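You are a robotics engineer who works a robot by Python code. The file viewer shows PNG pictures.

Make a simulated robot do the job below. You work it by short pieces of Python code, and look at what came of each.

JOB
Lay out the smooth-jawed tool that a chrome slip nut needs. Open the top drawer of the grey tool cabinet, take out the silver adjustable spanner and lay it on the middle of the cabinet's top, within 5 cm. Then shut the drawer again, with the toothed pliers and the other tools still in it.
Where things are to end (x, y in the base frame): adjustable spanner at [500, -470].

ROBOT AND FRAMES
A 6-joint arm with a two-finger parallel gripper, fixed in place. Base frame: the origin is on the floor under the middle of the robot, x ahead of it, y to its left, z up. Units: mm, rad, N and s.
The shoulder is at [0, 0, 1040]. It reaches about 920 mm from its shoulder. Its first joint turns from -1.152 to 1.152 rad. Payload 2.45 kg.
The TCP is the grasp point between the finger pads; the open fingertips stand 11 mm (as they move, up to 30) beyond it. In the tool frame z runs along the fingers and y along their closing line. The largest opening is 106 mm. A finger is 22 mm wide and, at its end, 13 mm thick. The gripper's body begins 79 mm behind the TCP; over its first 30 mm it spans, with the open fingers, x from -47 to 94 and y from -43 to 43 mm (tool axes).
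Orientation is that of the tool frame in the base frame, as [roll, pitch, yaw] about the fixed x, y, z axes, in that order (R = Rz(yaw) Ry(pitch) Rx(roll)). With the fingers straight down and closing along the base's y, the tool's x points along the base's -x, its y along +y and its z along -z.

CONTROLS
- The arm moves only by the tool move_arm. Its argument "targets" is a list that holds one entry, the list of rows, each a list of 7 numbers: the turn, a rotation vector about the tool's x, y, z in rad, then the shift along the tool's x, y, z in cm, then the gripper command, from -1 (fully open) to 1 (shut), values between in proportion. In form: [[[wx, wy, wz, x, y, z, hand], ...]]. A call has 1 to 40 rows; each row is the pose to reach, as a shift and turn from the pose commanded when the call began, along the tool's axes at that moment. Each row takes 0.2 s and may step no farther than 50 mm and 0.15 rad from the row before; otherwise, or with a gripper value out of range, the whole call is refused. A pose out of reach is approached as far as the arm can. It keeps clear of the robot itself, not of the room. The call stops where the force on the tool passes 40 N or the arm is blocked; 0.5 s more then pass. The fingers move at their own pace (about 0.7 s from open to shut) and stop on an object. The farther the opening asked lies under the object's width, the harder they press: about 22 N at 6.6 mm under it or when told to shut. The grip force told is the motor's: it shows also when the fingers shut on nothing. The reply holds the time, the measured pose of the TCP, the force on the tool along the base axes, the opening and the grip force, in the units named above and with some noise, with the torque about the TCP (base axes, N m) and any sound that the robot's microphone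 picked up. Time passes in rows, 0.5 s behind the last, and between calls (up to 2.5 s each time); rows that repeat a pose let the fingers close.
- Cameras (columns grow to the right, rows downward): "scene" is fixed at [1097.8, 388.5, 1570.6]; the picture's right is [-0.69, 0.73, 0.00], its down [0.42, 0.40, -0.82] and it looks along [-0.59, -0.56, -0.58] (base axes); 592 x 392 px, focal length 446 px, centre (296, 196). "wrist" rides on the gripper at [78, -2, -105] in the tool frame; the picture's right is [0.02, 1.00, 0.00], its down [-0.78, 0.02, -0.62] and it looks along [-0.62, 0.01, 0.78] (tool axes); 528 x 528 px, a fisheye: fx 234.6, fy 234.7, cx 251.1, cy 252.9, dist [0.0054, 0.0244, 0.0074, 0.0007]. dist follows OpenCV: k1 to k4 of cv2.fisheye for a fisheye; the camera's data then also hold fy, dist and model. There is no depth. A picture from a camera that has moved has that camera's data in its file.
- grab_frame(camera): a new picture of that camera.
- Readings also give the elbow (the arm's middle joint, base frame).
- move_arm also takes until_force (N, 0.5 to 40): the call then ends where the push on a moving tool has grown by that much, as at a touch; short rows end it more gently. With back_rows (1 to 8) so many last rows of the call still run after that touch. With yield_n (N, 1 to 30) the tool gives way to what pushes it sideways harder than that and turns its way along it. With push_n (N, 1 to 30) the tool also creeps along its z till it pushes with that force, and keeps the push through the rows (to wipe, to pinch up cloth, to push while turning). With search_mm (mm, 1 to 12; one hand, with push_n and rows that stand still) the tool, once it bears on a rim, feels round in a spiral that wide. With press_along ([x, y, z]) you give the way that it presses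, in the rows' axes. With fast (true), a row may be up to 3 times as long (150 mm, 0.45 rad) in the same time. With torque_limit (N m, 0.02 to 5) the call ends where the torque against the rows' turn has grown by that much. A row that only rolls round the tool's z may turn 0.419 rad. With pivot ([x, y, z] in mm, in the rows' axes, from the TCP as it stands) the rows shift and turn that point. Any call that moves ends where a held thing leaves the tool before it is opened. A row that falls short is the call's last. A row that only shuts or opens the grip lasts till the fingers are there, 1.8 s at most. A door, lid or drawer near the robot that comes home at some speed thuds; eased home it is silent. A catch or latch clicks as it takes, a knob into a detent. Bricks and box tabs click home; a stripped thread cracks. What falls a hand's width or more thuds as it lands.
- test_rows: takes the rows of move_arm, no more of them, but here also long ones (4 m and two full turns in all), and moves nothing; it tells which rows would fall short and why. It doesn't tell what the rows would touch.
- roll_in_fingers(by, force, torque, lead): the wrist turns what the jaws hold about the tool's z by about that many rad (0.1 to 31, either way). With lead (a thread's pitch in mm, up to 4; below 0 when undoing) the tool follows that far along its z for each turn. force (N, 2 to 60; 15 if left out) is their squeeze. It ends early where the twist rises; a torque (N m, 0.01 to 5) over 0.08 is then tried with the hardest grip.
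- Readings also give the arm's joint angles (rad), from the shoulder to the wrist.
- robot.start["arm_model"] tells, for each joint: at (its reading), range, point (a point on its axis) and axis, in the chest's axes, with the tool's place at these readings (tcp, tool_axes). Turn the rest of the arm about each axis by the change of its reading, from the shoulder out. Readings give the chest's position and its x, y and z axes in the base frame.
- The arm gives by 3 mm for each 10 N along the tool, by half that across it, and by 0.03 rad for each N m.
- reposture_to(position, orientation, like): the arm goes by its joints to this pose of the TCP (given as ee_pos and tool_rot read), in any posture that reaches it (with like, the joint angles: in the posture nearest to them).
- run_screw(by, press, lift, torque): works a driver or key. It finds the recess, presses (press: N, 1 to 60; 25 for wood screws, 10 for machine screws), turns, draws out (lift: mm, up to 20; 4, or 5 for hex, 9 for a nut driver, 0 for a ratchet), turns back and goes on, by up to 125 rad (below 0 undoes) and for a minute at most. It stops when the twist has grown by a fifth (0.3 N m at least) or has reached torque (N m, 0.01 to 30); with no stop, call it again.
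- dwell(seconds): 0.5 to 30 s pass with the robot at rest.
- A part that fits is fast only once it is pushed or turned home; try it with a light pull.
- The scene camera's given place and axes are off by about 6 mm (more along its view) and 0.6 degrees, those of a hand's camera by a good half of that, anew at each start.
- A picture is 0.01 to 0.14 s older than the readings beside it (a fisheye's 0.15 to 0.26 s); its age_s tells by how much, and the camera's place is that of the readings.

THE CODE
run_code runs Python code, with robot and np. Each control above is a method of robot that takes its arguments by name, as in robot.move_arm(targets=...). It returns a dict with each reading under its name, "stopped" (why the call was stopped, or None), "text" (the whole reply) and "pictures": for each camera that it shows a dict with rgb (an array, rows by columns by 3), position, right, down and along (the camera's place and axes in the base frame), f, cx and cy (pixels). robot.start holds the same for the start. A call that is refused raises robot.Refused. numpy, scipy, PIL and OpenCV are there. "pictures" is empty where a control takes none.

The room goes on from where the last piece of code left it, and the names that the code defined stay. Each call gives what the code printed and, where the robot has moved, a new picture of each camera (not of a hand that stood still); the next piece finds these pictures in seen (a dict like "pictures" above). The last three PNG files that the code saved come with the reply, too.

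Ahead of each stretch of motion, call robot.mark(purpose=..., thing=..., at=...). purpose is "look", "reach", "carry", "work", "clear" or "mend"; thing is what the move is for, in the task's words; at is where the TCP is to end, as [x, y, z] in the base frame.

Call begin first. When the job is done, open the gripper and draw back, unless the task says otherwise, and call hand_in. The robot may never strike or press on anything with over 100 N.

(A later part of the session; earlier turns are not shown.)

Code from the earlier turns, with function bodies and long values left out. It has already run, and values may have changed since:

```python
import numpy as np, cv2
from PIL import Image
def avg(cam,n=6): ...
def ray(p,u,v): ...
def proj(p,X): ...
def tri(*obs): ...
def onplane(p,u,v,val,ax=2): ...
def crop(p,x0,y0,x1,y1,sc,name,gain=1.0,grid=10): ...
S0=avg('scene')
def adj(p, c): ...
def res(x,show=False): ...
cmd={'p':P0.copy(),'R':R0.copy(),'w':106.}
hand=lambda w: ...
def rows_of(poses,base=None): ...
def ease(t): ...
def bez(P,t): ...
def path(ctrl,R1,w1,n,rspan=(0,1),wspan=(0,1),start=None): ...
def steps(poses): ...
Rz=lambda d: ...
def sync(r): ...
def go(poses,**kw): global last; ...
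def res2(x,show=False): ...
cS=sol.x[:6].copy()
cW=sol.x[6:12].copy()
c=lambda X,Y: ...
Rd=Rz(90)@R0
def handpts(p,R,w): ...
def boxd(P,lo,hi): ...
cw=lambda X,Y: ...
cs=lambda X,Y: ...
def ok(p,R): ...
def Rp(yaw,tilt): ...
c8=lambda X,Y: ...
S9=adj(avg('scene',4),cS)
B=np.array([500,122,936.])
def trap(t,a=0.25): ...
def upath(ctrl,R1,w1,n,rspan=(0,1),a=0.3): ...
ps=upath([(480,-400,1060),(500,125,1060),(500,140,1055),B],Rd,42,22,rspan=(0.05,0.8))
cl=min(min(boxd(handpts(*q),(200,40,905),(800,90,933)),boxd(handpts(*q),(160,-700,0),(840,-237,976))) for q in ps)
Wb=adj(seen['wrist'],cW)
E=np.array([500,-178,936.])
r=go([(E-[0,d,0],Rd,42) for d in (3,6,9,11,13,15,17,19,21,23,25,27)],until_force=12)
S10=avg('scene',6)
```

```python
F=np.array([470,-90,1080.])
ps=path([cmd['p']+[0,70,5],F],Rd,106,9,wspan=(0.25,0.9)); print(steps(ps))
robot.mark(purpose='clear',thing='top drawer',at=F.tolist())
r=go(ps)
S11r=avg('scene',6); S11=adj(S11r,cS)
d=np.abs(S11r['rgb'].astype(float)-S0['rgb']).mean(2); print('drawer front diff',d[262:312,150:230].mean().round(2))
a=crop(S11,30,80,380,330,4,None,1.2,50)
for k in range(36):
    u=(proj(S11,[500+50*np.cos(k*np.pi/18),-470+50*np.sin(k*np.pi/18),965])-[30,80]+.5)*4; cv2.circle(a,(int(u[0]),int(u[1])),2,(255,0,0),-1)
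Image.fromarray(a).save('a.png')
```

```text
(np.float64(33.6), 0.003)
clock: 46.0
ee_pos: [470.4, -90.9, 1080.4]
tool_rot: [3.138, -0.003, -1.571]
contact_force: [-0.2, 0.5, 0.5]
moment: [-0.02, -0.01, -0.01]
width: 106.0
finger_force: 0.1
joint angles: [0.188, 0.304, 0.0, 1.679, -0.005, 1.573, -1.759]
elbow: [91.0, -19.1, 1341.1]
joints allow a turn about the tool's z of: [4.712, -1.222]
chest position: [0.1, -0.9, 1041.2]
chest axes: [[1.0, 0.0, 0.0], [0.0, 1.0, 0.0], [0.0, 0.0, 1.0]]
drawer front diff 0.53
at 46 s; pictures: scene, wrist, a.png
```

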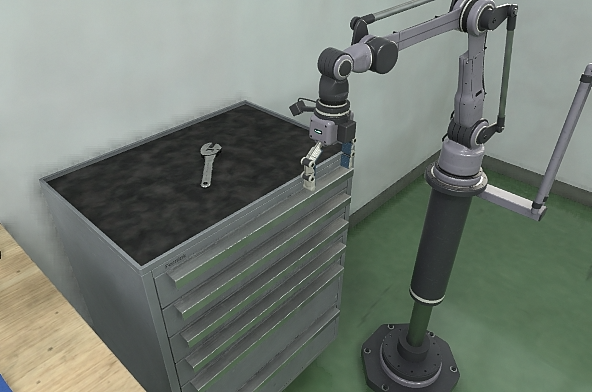

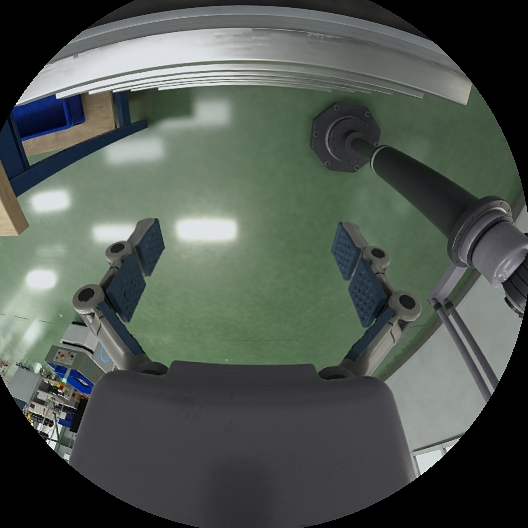

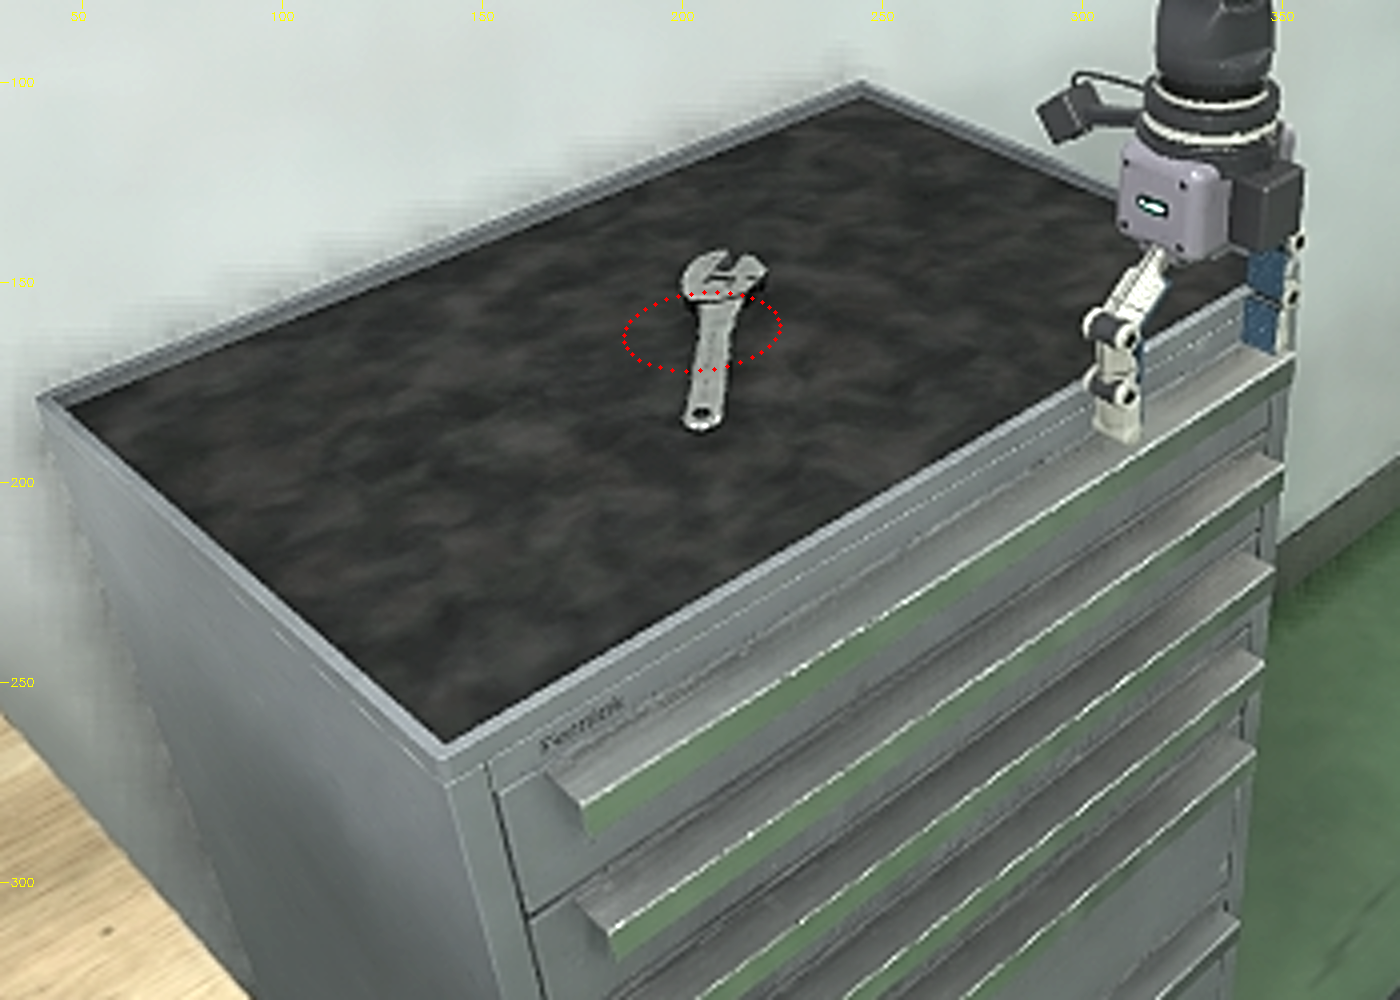

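Request:
hand_in()

```text
Handed in.
```

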